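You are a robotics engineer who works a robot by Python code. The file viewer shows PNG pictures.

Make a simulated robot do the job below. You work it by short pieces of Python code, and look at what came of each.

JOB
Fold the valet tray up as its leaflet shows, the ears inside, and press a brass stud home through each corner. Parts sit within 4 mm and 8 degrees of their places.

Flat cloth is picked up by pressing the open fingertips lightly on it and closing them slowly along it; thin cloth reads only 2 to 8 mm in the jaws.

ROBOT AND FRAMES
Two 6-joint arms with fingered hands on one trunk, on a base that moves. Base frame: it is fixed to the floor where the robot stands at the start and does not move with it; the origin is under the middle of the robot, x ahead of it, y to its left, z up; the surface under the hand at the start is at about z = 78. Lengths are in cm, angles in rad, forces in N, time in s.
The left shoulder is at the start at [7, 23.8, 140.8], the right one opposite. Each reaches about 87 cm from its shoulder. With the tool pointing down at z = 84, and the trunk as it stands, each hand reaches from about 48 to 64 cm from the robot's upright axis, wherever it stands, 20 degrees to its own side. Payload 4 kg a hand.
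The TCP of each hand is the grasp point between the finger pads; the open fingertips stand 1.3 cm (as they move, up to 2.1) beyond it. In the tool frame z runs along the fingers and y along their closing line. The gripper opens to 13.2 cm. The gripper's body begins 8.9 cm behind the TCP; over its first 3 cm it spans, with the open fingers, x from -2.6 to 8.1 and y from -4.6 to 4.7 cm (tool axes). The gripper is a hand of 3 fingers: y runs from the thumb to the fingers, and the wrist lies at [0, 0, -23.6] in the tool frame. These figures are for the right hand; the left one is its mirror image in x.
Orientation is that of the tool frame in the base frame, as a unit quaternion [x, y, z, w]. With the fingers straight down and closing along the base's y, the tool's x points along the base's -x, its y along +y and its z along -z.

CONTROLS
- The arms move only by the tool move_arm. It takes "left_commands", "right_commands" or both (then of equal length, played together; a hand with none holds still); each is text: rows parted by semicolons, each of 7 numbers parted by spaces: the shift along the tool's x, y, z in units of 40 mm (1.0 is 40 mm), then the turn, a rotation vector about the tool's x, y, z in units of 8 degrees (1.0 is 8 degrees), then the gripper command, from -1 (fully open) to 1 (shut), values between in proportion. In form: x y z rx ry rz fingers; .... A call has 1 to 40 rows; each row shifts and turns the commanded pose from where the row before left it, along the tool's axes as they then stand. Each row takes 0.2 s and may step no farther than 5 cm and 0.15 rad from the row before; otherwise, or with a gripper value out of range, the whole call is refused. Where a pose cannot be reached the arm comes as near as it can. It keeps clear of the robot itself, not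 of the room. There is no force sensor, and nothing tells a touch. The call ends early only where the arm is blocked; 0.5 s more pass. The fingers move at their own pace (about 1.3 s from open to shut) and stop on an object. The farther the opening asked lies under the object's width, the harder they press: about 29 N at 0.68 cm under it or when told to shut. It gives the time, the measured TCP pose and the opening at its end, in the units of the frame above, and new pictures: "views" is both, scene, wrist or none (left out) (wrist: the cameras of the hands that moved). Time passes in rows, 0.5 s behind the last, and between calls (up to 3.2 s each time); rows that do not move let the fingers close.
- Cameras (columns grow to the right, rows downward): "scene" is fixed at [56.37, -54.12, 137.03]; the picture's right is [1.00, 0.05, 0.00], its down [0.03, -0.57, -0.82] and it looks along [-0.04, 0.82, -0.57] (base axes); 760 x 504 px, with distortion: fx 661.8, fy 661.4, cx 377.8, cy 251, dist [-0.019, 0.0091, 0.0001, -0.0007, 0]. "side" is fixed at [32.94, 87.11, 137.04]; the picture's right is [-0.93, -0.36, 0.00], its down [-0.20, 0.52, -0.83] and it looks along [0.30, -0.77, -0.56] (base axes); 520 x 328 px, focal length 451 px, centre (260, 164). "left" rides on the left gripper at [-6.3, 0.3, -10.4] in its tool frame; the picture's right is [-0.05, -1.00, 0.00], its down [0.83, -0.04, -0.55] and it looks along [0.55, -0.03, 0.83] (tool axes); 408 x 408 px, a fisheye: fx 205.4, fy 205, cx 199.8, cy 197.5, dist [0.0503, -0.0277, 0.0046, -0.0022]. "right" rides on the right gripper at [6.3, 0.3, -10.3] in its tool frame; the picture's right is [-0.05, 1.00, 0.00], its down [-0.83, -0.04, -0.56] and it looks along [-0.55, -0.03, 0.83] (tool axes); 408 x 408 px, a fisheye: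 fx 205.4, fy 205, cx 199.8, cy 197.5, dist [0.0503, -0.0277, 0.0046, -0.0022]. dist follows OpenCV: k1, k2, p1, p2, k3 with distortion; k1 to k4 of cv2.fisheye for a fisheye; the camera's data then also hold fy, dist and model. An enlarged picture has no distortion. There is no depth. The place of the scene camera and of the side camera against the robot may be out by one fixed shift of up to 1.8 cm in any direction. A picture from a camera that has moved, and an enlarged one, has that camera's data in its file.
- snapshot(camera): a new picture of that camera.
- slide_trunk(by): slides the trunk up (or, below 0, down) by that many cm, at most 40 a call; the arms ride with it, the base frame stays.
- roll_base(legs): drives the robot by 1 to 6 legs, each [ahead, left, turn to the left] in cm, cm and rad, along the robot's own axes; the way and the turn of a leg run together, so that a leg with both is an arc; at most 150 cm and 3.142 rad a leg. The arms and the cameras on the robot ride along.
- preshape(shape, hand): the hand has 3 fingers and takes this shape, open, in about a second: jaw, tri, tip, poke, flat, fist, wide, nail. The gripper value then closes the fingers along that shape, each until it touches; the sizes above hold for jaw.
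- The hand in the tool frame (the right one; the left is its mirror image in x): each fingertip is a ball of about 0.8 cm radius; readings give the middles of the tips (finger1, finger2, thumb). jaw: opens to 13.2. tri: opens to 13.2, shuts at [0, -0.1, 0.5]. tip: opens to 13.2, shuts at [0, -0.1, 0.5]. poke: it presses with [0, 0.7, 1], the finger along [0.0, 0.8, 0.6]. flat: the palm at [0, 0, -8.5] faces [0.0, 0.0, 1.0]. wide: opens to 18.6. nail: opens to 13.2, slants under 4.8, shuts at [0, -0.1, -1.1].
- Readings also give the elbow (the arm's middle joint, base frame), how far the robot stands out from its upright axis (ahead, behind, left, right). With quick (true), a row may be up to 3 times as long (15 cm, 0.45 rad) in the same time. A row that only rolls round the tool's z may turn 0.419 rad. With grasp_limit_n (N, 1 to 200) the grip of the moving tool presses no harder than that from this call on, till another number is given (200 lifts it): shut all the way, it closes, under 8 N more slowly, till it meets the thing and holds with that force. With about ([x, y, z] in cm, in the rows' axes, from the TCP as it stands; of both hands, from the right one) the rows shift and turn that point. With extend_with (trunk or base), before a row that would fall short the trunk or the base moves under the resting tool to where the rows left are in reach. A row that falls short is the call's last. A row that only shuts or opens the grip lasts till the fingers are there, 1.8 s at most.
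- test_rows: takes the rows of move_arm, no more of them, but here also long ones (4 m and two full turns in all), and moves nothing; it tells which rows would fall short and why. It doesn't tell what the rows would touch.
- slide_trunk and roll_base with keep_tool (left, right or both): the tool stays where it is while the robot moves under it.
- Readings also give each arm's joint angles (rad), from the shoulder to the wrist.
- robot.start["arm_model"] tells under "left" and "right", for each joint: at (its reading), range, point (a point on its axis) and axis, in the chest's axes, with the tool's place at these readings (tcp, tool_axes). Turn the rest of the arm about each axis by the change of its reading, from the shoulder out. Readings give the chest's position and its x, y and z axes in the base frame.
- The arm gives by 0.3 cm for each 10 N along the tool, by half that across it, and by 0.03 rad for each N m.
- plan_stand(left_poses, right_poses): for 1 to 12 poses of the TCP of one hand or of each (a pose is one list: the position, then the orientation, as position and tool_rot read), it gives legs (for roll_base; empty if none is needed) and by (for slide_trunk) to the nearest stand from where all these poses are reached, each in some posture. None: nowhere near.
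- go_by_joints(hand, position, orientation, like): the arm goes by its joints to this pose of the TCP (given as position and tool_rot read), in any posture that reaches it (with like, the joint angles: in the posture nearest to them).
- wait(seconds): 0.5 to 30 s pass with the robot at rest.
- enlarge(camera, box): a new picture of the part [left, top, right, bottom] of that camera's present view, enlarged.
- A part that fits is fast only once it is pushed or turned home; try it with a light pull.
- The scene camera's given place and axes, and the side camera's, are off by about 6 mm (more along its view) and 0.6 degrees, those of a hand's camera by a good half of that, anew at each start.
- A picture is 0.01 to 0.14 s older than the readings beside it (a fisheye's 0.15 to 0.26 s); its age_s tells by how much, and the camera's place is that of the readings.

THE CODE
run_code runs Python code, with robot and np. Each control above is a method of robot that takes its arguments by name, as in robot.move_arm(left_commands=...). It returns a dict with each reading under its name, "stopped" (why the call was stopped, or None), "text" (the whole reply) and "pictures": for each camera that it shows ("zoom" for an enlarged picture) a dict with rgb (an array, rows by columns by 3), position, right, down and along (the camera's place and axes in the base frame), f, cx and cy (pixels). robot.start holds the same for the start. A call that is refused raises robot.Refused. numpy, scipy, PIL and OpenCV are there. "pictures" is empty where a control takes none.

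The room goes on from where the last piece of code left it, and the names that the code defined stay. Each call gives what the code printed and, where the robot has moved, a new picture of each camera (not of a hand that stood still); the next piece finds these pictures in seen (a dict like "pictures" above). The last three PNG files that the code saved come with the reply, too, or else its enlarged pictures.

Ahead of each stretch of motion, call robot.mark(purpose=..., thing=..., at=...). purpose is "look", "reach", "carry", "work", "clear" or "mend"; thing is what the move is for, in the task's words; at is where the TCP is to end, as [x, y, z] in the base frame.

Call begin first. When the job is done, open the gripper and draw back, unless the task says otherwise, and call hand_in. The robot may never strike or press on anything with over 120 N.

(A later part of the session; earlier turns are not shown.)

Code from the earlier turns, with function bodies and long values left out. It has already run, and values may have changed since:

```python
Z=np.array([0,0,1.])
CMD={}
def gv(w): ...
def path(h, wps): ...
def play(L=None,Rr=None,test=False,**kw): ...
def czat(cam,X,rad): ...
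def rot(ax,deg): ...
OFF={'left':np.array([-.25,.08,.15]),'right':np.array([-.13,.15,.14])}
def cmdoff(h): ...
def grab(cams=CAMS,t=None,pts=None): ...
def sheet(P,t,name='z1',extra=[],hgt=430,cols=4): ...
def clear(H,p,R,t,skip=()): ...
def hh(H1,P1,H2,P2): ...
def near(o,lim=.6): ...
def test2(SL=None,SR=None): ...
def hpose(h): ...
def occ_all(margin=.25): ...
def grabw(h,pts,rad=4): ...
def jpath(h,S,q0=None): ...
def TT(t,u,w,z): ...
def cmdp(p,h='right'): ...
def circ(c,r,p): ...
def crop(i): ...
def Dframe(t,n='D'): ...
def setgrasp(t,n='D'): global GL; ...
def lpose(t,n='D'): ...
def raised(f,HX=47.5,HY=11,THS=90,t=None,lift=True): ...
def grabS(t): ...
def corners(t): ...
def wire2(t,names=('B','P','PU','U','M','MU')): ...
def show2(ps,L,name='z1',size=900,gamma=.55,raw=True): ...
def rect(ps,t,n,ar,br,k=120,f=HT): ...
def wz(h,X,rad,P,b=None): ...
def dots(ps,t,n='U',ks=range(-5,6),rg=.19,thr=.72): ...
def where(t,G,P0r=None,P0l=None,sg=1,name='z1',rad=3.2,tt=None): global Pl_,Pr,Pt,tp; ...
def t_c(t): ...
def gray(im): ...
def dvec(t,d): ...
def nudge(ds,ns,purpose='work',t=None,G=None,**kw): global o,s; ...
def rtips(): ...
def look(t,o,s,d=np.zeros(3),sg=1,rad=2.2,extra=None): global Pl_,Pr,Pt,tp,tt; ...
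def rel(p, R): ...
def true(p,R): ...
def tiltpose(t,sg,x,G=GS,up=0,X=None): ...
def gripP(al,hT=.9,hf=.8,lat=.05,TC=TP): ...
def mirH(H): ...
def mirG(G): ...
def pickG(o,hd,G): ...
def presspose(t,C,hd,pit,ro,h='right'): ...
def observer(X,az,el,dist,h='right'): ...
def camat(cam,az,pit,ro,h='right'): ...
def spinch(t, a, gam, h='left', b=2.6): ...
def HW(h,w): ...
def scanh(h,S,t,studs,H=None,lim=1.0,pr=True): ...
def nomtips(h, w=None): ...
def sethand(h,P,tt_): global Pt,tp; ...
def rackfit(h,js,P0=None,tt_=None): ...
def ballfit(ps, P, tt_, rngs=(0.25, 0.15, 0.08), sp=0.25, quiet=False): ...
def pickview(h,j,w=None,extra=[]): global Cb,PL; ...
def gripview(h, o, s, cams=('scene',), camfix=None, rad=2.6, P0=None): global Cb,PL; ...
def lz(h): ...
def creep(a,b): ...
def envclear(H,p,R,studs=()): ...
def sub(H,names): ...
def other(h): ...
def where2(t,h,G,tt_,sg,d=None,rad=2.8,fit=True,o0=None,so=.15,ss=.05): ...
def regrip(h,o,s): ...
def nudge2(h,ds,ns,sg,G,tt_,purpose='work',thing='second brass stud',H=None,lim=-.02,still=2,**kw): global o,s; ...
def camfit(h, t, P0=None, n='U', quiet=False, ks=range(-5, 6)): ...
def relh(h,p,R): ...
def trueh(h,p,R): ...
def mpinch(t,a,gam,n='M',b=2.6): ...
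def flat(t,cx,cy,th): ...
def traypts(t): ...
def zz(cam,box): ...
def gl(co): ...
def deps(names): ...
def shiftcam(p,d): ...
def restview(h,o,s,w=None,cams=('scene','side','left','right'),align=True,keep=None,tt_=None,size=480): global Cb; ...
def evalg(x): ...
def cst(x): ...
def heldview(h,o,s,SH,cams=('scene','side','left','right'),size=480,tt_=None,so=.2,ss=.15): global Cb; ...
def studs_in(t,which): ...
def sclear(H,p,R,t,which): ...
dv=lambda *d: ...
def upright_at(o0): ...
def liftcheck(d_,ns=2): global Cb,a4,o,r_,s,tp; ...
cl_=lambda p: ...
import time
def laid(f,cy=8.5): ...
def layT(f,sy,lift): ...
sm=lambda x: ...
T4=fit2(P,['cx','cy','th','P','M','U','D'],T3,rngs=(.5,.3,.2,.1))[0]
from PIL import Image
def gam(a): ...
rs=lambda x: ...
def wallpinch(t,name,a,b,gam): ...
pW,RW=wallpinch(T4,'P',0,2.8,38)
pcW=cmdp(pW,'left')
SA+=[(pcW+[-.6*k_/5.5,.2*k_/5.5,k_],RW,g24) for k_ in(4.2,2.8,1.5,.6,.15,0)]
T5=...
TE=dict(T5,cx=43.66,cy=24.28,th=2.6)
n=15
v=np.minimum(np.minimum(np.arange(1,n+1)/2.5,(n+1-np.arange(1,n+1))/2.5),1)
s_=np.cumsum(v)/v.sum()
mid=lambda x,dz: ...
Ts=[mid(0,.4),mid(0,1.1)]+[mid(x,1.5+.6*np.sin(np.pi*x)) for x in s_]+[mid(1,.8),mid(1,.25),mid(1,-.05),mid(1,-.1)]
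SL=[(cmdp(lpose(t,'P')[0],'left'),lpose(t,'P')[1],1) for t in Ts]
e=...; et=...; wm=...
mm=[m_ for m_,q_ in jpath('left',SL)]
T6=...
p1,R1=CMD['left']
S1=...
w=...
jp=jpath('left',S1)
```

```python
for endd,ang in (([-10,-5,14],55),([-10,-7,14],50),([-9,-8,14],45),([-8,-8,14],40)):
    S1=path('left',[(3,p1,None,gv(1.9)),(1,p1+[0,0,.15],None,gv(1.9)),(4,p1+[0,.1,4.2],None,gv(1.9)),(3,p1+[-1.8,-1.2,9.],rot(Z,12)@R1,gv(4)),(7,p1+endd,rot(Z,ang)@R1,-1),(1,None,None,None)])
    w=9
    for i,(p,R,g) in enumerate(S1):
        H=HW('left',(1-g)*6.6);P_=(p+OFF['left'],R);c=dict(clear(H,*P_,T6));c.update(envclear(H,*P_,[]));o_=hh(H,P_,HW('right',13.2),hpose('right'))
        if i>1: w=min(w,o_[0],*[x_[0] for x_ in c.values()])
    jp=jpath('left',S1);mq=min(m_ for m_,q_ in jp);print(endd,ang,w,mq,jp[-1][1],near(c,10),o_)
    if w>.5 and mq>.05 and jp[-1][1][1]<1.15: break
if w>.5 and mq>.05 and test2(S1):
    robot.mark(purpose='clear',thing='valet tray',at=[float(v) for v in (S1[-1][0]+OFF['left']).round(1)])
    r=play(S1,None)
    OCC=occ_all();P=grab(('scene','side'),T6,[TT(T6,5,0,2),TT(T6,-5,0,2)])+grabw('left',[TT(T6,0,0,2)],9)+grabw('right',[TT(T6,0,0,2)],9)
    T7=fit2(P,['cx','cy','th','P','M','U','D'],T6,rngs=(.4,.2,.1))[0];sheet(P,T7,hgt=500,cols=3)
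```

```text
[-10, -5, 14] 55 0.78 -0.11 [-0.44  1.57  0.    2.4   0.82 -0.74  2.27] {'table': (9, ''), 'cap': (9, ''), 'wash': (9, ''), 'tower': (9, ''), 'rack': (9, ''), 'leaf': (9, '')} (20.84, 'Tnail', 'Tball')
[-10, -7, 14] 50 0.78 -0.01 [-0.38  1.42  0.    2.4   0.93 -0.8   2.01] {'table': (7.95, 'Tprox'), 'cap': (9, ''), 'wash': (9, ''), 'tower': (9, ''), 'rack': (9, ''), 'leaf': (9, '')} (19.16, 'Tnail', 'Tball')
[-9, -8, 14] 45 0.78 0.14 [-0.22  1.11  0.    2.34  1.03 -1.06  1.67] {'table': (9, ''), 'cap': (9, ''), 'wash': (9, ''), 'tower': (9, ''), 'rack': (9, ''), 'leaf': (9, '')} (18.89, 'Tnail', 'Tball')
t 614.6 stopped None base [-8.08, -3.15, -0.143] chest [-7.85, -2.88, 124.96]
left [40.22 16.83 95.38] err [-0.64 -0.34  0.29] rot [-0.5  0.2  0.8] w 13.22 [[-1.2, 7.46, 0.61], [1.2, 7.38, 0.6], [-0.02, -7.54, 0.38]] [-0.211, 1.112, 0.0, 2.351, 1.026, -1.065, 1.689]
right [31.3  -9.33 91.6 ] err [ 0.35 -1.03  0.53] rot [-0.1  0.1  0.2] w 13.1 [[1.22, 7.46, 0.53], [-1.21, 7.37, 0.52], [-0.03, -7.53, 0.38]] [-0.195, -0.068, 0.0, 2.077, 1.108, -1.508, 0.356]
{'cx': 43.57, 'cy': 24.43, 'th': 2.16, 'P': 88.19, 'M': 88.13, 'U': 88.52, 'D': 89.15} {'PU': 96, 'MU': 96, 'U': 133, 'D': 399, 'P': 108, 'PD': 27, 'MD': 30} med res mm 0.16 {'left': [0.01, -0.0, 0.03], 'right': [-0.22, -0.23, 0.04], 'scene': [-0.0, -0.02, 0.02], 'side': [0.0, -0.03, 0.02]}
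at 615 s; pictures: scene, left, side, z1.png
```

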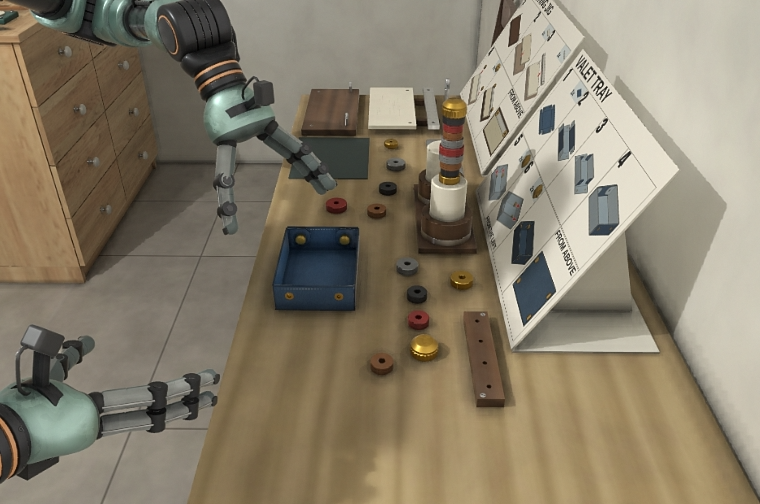

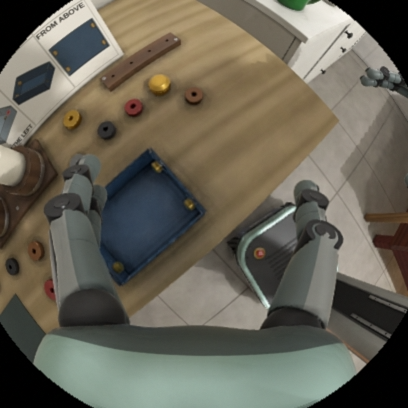

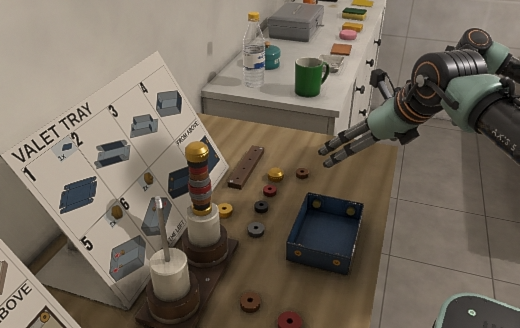

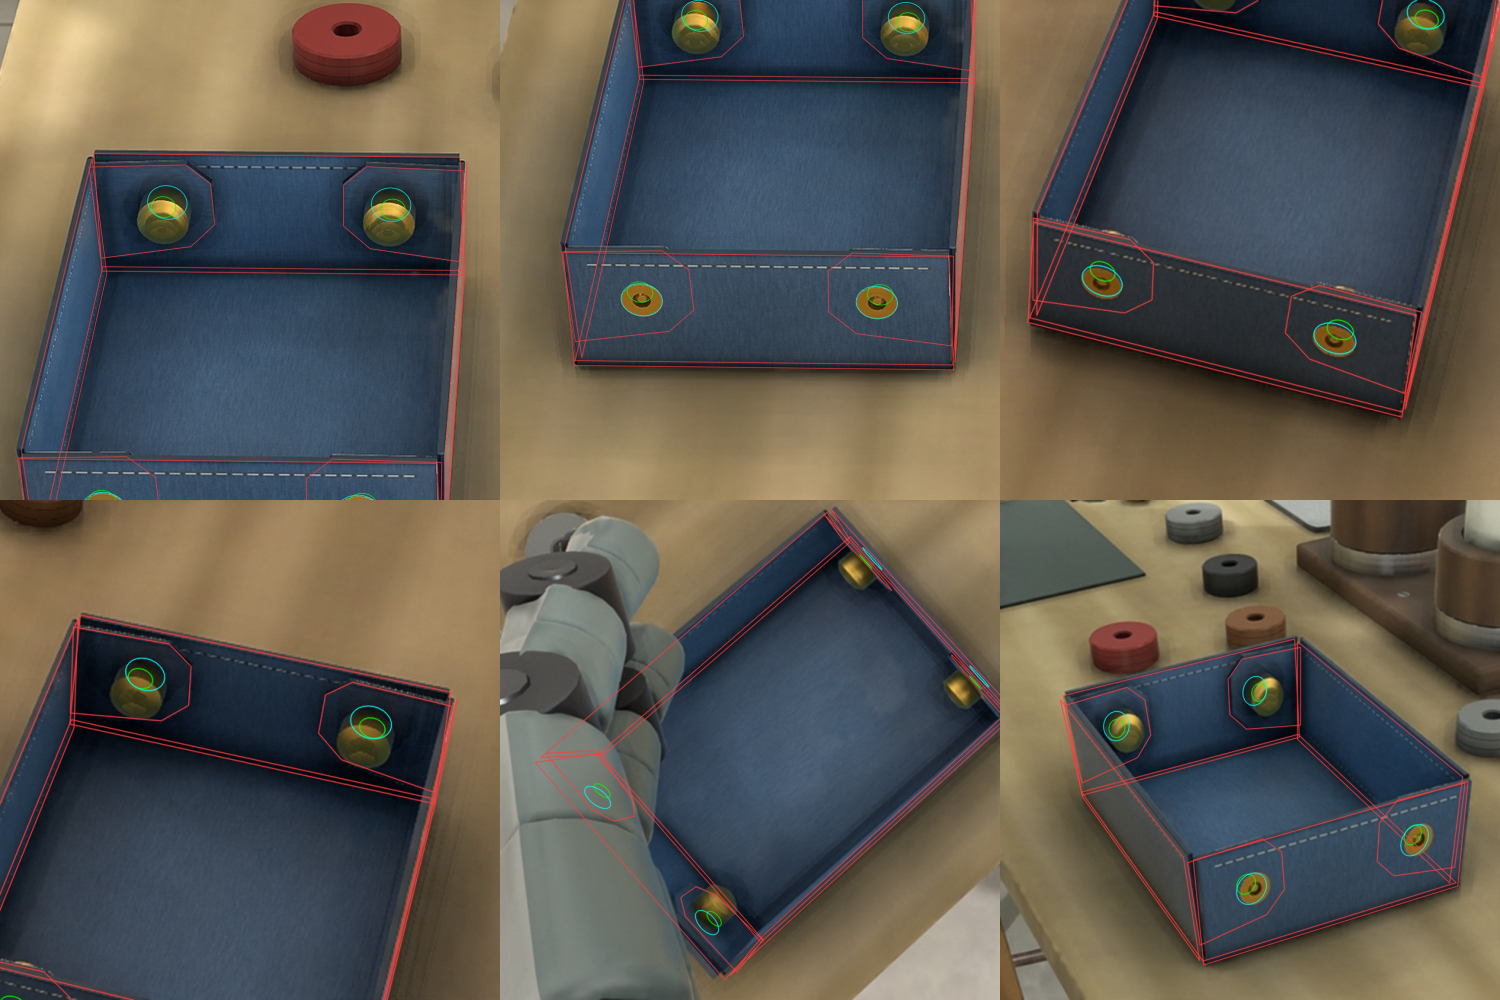

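```python
rs2=lambda x:np.array(Image.fromarray(np.asarray(x).astype('uint8')).resize((420,420),Image.LANCZOS))
row=[[rs2(czat(cam,TT(T7,e_*7.2,s_*3.42,2.5),2.6)['rgb']) for e_ in(1,-1) for s_ in(1,-1)] for cam in('scene','side')]
Image.fromarray(gam(np.vstack([np.hstack(x) for x in row]))).save('c1.png')
print(min(v[0] for v in clear(HW('left',13.2),*hpose('left'),T7).values()),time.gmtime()[3:5])
```

```text
11.75 (9, 22)
at 615 s; pictures: c1.png
```

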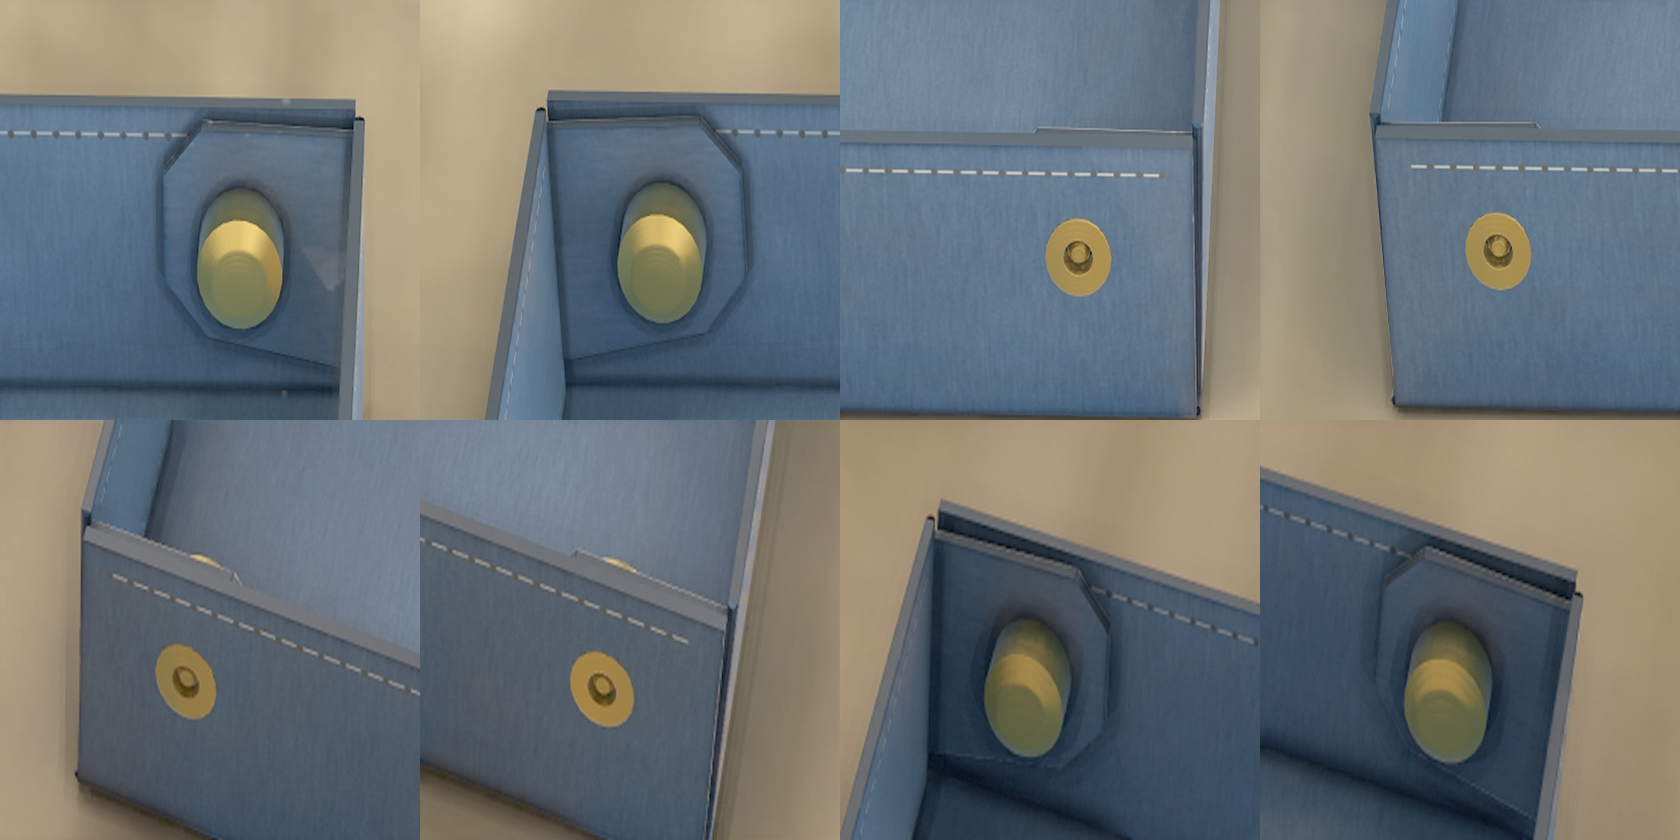

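Request:
hand_in()

```text
Handed in.
```

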